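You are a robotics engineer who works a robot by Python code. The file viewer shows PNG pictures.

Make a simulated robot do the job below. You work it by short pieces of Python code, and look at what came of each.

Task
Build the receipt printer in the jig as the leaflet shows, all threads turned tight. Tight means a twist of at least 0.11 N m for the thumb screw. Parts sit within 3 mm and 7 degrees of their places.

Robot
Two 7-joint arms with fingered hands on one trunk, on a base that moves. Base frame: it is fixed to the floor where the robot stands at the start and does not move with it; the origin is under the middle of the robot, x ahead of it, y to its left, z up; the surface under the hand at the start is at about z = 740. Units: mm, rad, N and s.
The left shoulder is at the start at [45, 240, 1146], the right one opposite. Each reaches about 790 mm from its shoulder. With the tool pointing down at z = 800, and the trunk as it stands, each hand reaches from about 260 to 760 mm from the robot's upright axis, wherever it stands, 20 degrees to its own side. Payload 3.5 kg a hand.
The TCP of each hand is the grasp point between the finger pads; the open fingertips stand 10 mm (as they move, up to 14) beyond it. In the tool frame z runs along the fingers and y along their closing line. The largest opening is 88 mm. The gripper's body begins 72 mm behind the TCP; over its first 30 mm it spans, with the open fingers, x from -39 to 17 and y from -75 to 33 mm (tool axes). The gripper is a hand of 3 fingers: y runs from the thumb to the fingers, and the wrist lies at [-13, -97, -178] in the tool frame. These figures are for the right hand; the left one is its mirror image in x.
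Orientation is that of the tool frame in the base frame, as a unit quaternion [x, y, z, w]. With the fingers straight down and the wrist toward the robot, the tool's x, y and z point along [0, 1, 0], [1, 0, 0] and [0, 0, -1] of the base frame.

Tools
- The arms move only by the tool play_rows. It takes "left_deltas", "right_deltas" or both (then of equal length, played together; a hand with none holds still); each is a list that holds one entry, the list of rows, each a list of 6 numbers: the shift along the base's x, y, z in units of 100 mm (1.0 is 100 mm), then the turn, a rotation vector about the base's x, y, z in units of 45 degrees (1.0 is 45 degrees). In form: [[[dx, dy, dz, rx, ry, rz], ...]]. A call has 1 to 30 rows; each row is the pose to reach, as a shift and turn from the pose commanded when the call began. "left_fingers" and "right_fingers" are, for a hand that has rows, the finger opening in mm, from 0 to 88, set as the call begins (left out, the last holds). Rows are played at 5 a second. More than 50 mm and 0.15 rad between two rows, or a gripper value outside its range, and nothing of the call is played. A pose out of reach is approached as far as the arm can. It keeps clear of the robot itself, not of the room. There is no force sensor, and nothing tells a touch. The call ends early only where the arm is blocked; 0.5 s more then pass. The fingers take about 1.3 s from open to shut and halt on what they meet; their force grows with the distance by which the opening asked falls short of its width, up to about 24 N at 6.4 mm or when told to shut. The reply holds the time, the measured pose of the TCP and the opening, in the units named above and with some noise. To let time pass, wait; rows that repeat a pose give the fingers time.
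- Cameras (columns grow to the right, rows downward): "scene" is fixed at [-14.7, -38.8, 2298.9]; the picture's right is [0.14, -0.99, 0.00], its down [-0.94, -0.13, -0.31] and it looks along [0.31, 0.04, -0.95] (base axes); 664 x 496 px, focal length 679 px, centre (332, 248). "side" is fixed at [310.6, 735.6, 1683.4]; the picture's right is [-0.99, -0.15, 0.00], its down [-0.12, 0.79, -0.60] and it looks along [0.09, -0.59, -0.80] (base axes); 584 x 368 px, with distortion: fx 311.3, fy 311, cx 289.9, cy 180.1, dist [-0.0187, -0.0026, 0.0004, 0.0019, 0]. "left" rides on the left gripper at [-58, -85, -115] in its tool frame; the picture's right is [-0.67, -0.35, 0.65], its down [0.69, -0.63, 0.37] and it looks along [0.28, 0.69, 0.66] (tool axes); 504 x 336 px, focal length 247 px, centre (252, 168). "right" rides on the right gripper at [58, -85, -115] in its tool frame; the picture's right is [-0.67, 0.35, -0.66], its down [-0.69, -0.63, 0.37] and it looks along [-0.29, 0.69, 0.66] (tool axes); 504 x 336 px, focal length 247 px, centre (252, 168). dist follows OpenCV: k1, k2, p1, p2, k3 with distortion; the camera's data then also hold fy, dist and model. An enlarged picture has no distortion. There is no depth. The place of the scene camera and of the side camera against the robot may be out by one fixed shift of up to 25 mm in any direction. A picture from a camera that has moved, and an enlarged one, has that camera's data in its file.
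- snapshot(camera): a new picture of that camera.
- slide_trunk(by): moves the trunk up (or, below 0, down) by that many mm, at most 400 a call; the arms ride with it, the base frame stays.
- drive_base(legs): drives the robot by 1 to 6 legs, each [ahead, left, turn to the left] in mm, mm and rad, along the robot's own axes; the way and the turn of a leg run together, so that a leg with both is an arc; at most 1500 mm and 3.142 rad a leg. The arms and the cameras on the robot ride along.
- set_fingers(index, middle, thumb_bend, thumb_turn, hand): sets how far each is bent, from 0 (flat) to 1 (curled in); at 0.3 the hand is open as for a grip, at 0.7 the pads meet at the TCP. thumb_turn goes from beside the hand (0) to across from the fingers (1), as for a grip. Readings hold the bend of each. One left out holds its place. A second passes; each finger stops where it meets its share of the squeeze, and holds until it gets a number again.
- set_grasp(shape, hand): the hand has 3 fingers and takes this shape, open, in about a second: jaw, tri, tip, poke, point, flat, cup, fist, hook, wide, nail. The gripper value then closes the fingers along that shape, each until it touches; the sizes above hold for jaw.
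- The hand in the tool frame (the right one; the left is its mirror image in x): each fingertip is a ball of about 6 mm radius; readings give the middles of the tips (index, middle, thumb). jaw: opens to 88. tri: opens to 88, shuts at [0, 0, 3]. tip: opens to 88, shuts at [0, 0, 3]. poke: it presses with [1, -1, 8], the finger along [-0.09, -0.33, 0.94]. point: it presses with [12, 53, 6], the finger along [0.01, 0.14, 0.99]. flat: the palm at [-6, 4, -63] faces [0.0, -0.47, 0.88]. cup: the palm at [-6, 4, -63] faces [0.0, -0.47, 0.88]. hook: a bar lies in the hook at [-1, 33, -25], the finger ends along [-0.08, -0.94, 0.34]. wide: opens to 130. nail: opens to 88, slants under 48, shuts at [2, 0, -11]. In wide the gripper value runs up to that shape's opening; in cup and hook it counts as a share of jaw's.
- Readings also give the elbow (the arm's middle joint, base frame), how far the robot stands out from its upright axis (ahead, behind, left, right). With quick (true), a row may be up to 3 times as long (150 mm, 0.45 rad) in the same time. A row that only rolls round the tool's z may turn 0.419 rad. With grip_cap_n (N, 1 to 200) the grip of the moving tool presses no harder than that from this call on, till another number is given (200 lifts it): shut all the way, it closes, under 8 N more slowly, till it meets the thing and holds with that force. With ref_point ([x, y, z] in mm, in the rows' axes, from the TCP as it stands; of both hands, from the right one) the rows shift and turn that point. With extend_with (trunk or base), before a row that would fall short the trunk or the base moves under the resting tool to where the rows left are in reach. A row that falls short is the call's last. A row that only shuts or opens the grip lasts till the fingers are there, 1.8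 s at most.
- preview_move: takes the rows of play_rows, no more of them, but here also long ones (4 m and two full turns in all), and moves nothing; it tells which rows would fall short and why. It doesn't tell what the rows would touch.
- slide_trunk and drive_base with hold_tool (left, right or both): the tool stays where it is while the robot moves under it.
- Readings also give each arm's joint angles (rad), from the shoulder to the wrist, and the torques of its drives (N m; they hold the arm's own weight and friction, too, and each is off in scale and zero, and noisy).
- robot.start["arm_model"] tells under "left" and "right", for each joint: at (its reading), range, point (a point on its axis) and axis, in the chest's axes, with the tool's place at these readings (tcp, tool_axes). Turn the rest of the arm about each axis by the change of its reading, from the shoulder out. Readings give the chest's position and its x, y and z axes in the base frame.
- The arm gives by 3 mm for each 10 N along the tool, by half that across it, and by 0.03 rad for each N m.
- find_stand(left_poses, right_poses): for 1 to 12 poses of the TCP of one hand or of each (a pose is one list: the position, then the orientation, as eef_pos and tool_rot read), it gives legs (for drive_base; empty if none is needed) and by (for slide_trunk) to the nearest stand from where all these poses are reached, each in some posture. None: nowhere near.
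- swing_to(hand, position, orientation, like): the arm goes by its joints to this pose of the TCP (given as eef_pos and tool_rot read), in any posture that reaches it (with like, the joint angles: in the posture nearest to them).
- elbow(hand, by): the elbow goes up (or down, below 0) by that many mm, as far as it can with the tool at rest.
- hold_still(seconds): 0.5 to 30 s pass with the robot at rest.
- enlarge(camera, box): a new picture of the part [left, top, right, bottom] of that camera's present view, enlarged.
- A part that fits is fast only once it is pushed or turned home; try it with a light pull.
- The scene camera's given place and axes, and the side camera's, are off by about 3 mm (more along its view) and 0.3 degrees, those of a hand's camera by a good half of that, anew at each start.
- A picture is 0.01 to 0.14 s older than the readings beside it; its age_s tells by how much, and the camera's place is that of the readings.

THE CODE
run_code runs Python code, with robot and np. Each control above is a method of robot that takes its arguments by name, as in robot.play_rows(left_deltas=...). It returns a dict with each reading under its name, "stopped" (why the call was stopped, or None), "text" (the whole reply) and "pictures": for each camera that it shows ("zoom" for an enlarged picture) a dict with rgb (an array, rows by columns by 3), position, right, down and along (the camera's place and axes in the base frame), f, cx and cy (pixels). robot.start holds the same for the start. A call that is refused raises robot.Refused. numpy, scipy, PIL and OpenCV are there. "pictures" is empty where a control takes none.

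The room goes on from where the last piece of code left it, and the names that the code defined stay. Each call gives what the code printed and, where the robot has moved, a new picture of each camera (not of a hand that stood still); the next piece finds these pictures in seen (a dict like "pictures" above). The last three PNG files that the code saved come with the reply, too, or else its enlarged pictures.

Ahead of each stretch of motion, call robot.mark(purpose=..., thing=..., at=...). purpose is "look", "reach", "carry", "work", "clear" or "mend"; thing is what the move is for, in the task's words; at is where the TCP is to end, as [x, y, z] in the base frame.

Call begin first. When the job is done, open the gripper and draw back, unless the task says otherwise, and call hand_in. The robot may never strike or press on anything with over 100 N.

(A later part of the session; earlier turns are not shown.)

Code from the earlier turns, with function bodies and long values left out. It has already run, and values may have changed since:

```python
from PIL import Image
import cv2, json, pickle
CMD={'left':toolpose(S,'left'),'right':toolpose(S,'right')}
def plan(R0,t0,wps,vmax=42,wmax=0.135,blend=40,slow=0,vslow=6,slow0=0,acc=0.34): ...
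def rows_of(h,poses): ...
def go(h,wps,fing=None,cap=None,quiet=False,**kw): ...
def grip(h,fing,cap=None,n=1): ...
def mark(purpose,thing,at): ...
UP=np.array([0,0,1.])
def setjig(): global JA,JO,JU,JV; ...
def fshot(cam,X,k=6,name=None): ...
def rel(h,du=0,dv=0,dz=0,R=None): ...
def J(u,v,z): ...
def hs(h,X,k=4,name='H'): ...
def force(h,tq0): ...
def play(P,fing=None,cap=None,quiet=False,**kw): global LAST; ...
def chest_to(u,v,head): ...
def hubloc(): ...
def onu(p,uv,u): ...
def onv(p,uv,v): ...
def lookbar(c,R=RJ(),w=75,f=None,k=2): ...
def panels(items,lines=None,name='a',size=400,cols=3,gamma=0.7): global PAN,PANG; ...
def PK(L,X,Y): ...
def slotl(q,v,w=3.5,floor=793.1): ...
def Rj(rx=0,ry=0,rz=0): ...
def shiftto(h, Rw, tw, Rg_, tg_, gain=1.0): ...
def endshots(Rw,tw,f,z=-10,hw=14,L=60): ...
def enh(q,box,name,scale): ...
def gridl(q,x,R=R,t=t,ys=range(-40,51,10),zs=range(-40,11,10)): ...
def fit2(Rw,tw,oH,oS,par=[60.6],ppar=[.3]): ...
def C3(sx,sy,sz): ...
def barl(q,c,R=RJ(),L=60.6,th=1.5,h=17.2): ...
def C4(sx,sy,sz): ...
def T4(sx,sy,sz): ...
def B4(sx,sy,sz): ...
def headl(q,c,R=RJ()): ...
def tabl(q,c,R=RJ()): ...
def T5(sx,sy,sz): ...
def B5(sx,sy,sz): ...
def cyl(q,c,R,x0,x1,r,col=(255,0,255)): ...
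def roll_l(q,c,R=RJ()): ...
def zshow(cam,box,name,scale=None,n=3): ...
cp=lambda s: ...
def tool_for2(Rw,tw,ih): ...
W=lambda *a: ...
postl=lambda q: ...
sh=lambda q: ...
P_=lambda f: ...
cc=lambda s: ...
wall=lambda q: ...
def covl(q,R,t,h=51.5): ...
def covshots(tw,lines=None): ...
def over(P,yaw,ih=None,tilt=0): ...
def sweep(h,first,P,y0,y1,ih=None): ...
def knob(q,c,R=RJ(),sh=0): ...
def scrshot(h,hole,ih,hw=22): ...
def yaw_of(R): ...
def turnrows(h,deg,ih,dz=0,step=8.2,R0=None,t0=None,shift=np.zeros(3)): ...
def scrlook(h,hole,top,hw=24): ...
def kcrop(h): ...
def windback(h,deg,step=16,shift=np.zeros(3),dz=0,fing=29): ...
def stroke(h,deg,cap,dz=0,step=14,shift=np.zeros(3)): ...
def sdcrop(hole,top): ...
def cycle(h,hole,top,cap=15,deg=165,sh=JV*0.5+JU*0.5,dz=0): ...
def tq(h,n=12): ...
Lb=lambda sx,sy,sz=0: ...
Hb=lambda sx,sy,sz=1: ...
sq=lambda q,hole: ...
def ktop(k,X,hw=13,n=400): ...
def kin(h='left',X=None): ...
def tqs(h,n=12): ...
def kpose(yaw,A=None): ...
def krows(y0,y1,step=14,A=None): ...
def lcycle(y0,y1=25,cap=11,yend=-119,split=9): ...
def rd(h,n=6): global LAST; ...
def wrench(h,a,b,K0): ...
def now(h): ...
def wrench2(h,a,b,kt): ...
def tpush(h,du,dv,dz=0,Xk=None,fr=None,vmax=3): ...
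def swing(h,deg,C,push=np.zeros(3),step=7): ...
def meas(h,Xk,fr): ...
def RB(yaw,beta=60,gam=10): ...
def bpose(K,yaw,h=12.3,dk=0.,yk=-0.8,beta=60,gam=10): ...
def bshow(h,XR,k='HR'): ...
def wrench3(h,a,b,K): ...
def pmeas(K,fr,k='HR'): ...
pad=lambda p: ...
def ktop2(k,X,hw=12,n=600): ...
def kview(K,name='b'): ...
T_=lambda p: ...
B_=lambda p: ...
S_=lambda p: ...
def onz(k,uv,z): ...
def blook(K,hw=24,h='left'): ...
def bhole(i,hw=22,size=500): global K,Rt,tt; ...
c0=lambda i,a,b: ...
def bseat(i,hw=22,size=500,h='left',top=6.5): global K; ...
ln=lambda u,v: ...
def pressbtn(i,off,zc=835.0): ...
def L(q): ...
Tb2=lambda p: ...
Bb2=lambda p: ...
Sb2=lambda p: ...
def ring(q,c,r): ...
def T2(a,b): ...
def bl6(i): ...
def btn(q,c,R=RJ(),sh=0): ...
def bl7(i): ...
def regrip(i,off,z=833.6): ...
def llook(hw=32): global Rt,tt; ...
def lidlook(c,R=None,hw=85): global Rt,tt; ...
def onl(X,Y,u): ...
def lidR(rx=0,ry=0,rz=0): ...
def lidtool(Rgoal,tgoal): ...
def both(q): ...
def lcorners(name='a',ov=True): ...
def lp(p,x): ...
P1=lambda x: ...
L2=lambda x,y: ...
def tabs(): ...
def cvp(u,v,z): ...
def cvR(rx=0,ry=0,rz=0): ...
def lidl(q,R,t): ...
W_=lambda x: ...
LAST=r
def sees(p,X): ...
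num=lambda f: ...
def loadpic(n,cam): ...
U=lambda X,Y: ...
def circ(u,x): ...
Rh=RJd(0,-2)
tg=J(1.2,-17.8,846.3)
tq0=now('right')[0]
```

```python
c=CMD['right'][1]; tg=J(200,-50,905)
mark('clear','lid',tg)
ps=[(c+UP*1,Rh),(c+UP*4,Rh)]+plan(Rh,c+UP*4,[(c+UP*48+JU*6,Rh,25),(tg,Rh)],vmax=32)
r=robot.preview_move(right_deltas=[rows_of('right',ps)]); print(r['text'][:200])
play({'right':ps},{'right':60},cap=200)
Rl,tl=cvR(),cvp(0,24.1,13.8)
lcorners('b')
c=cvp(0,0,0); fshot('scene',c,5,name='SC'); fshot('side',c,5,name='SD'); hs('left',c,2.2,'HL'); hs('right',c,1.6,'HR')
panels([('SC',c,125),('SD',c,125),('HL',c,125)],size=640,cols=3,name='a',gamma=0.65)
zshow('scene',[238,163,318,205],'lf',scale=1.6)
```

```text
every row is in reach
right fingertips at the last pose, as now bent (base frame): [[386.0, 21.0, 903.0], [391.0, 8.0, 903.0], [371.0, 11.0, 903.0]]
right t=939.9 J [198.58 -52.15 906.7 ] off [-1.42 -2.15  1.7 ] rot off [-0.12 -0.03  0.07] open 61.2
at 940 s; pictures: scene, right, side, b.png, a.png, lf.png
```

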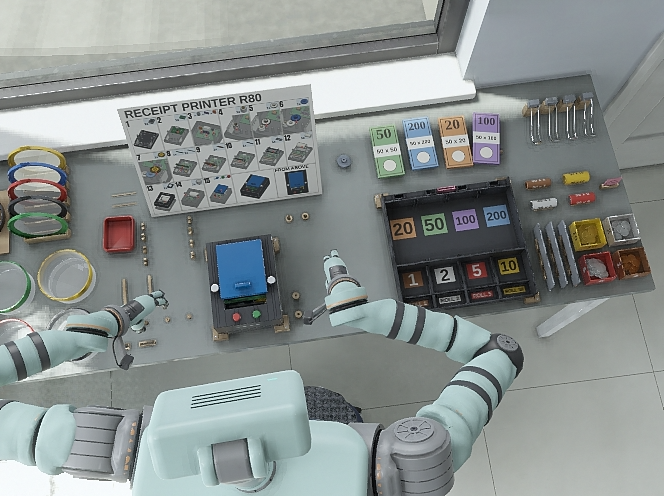

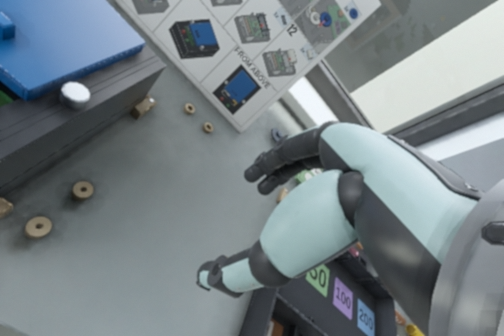

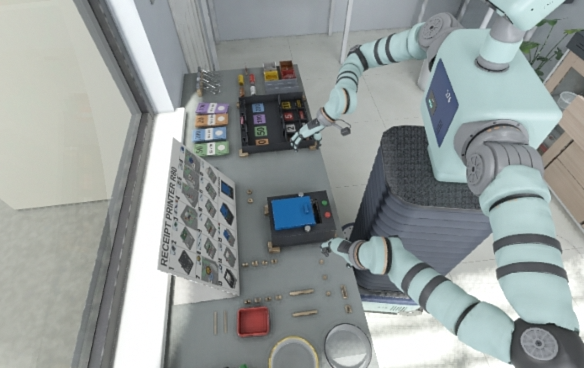

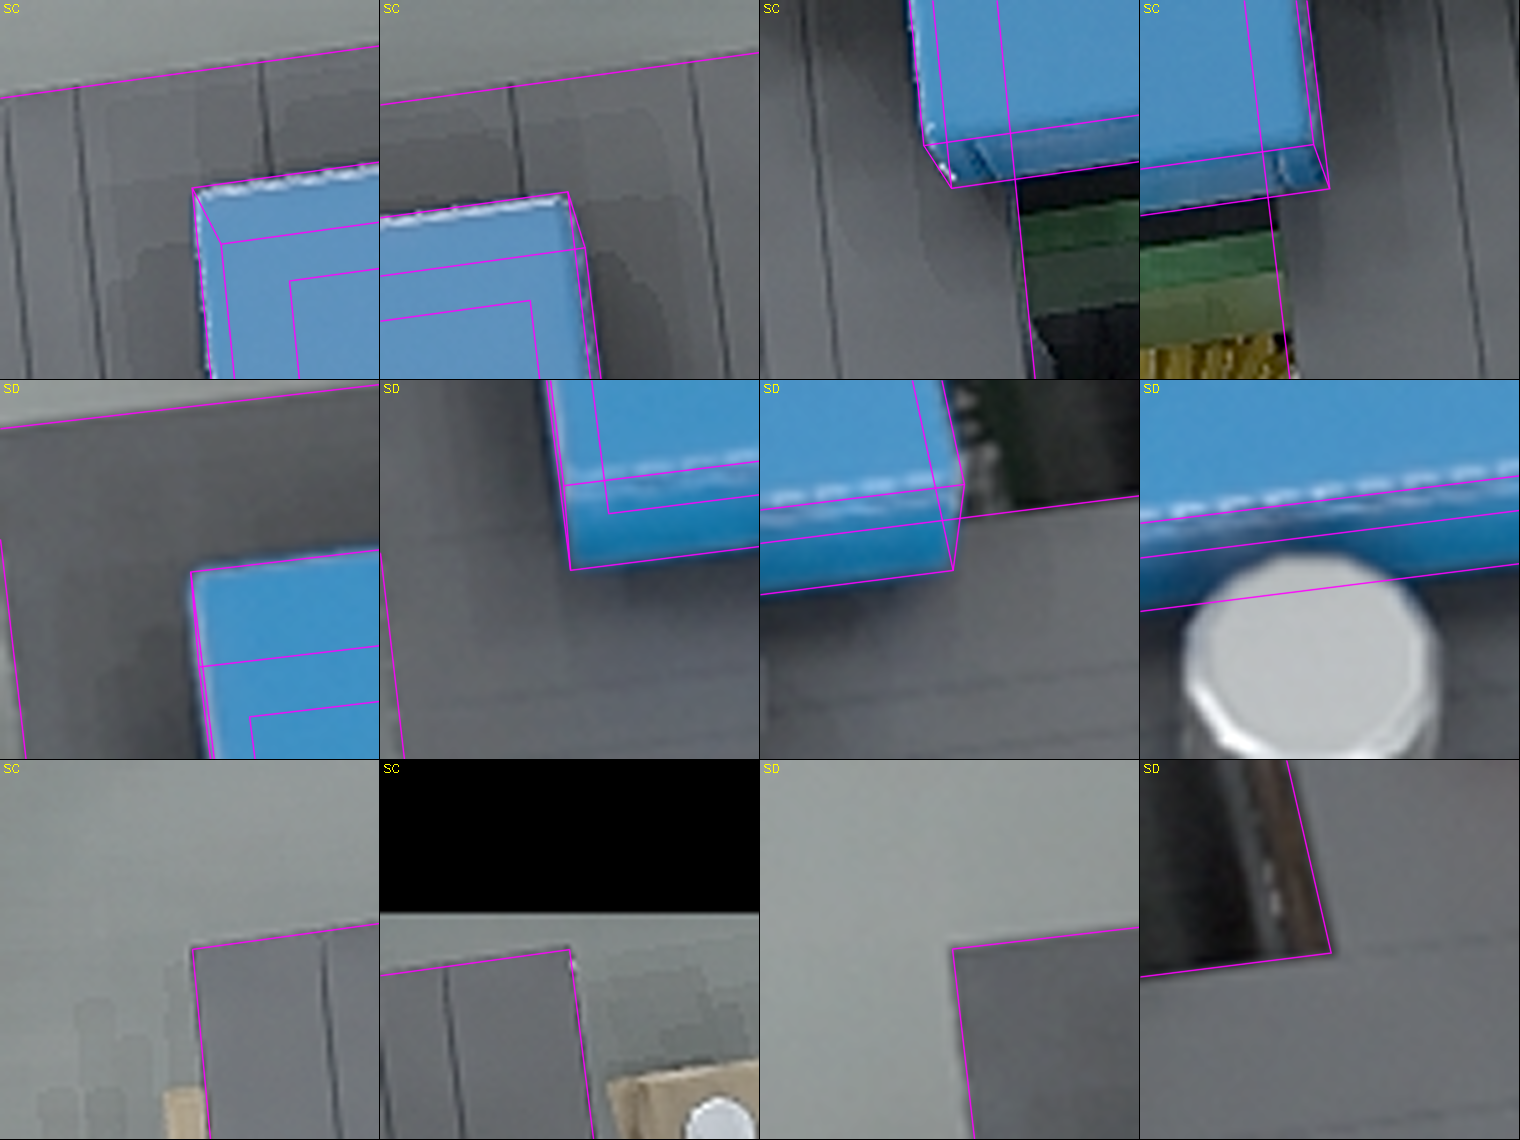

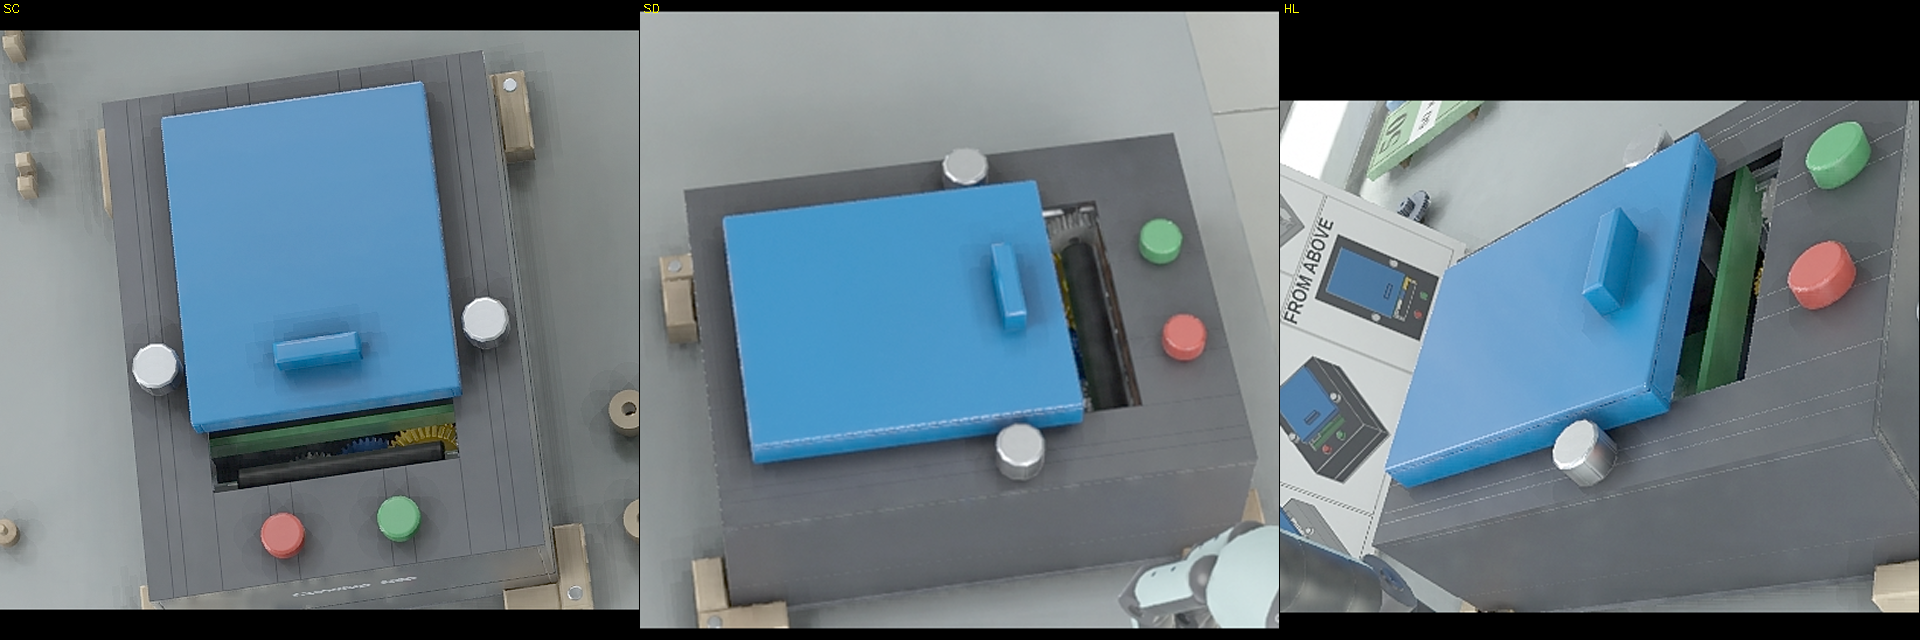

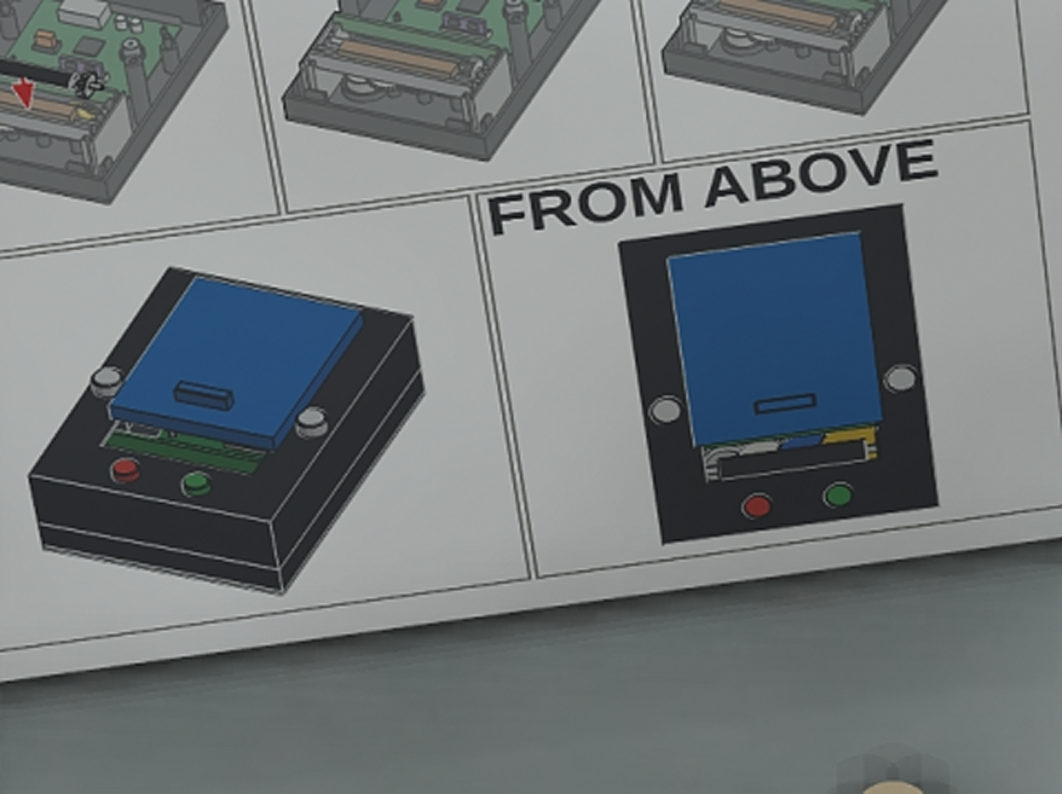

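```python
s0=robot.start['pictures']['scene']['rgb']; s1=robot.snapshot(camera='scene')['pictures']['scene']['rgb']
im=np.vstack([s0[70:380],s1[70:380]]); Image.fromarray(cv2.resize(im,None,fx=2.3,fy=2.3,interpolation=cv2.INTER_CUBIC)).save('a.png')
d0=robot.start['pictures']['side']['rgb']; d1=robot.snapshot(camera='side')['pictures']['side']['rgb']
im=np.hstack([d0[40:,130:400],d1[40:,130:400]]); Image.fromarray(cv2.resize(im,None,fx=2.8,fy=2.8,interpolation=cv2.INTER_CUBIC)).save('b.png')
```

```text
at 940 s; pictures: a.png, b.png
```

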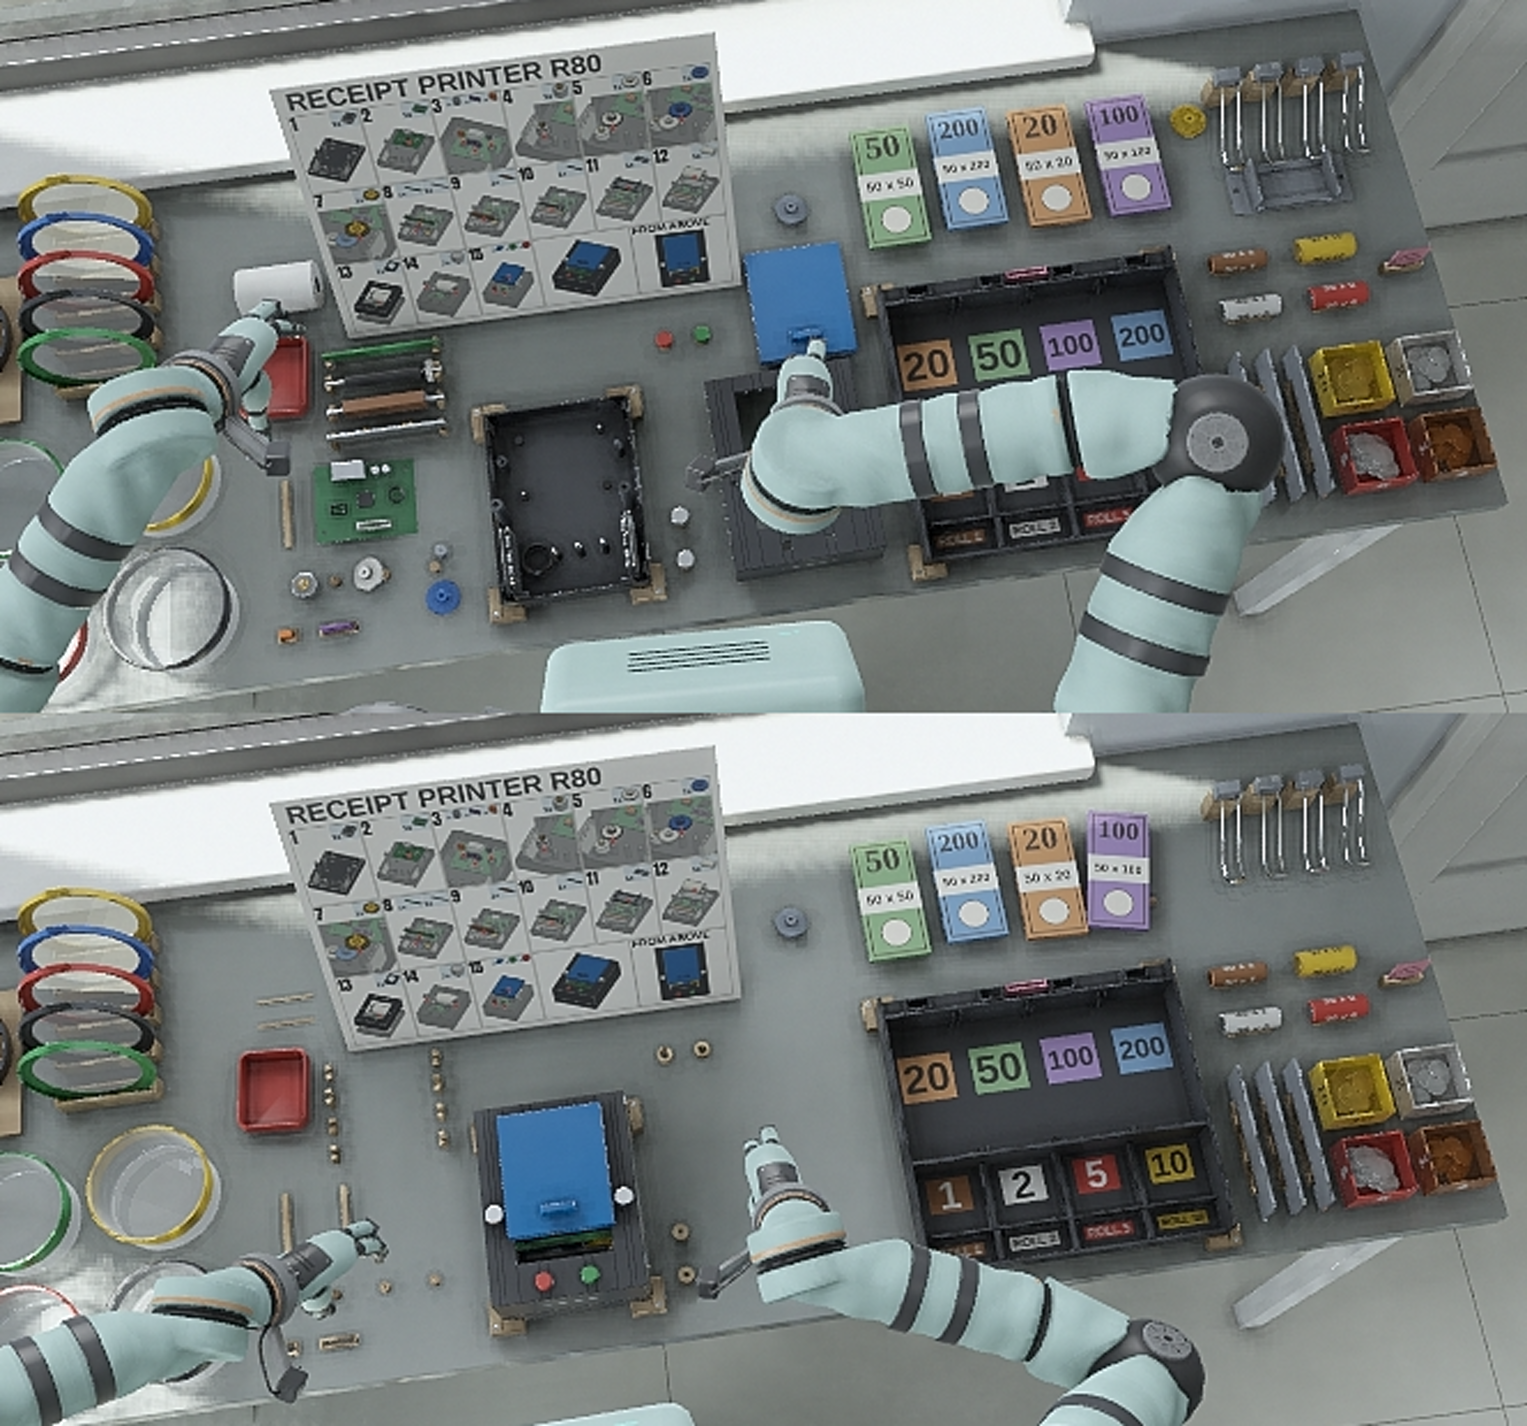

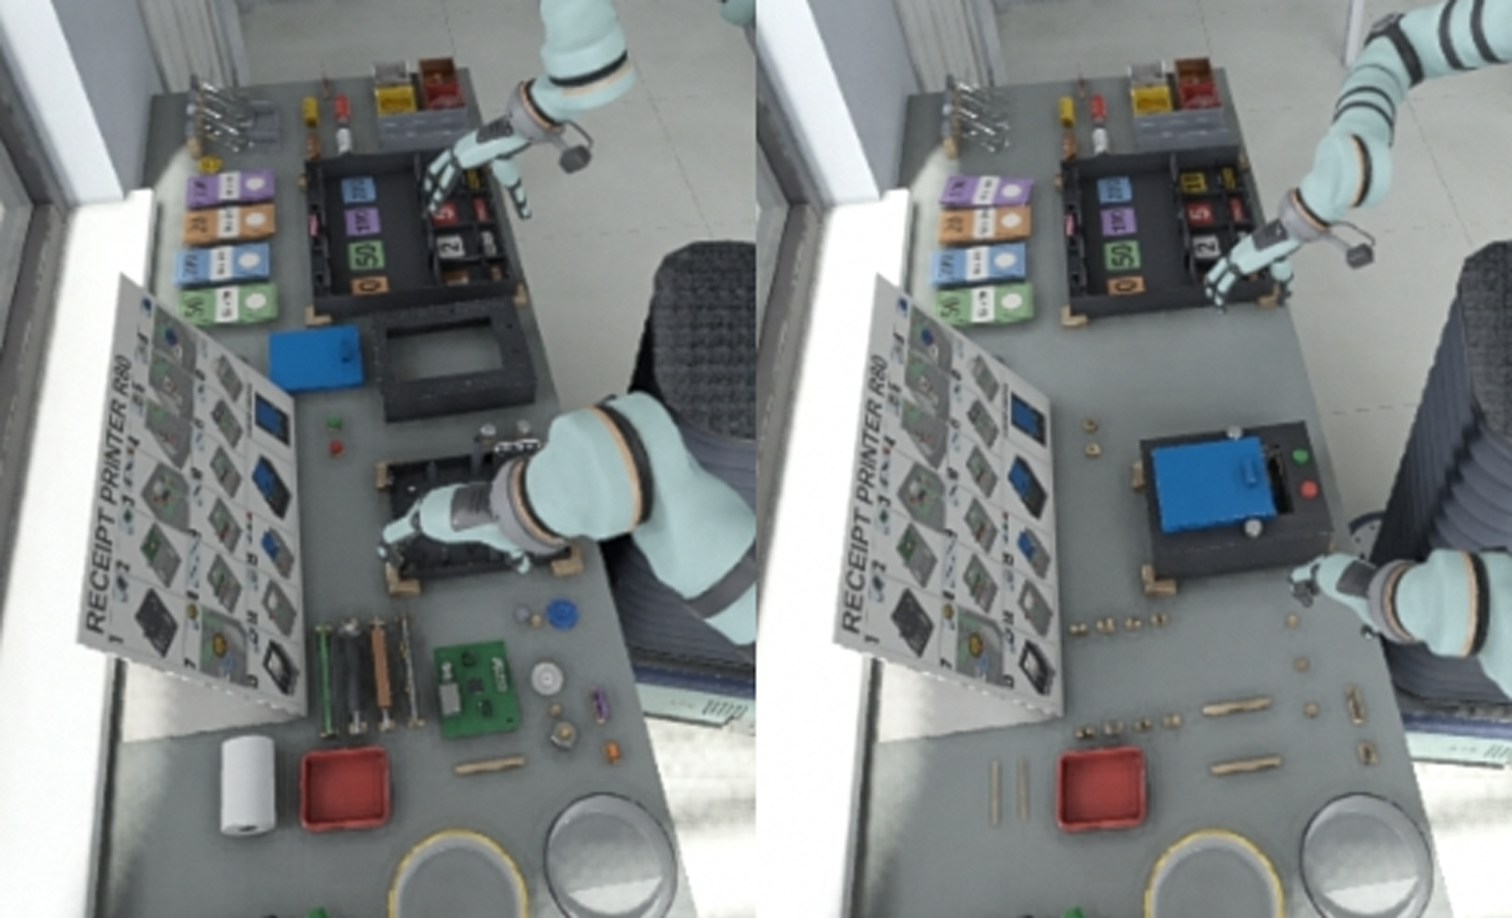

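Request:
hand_in()

```text
Handed in.
```

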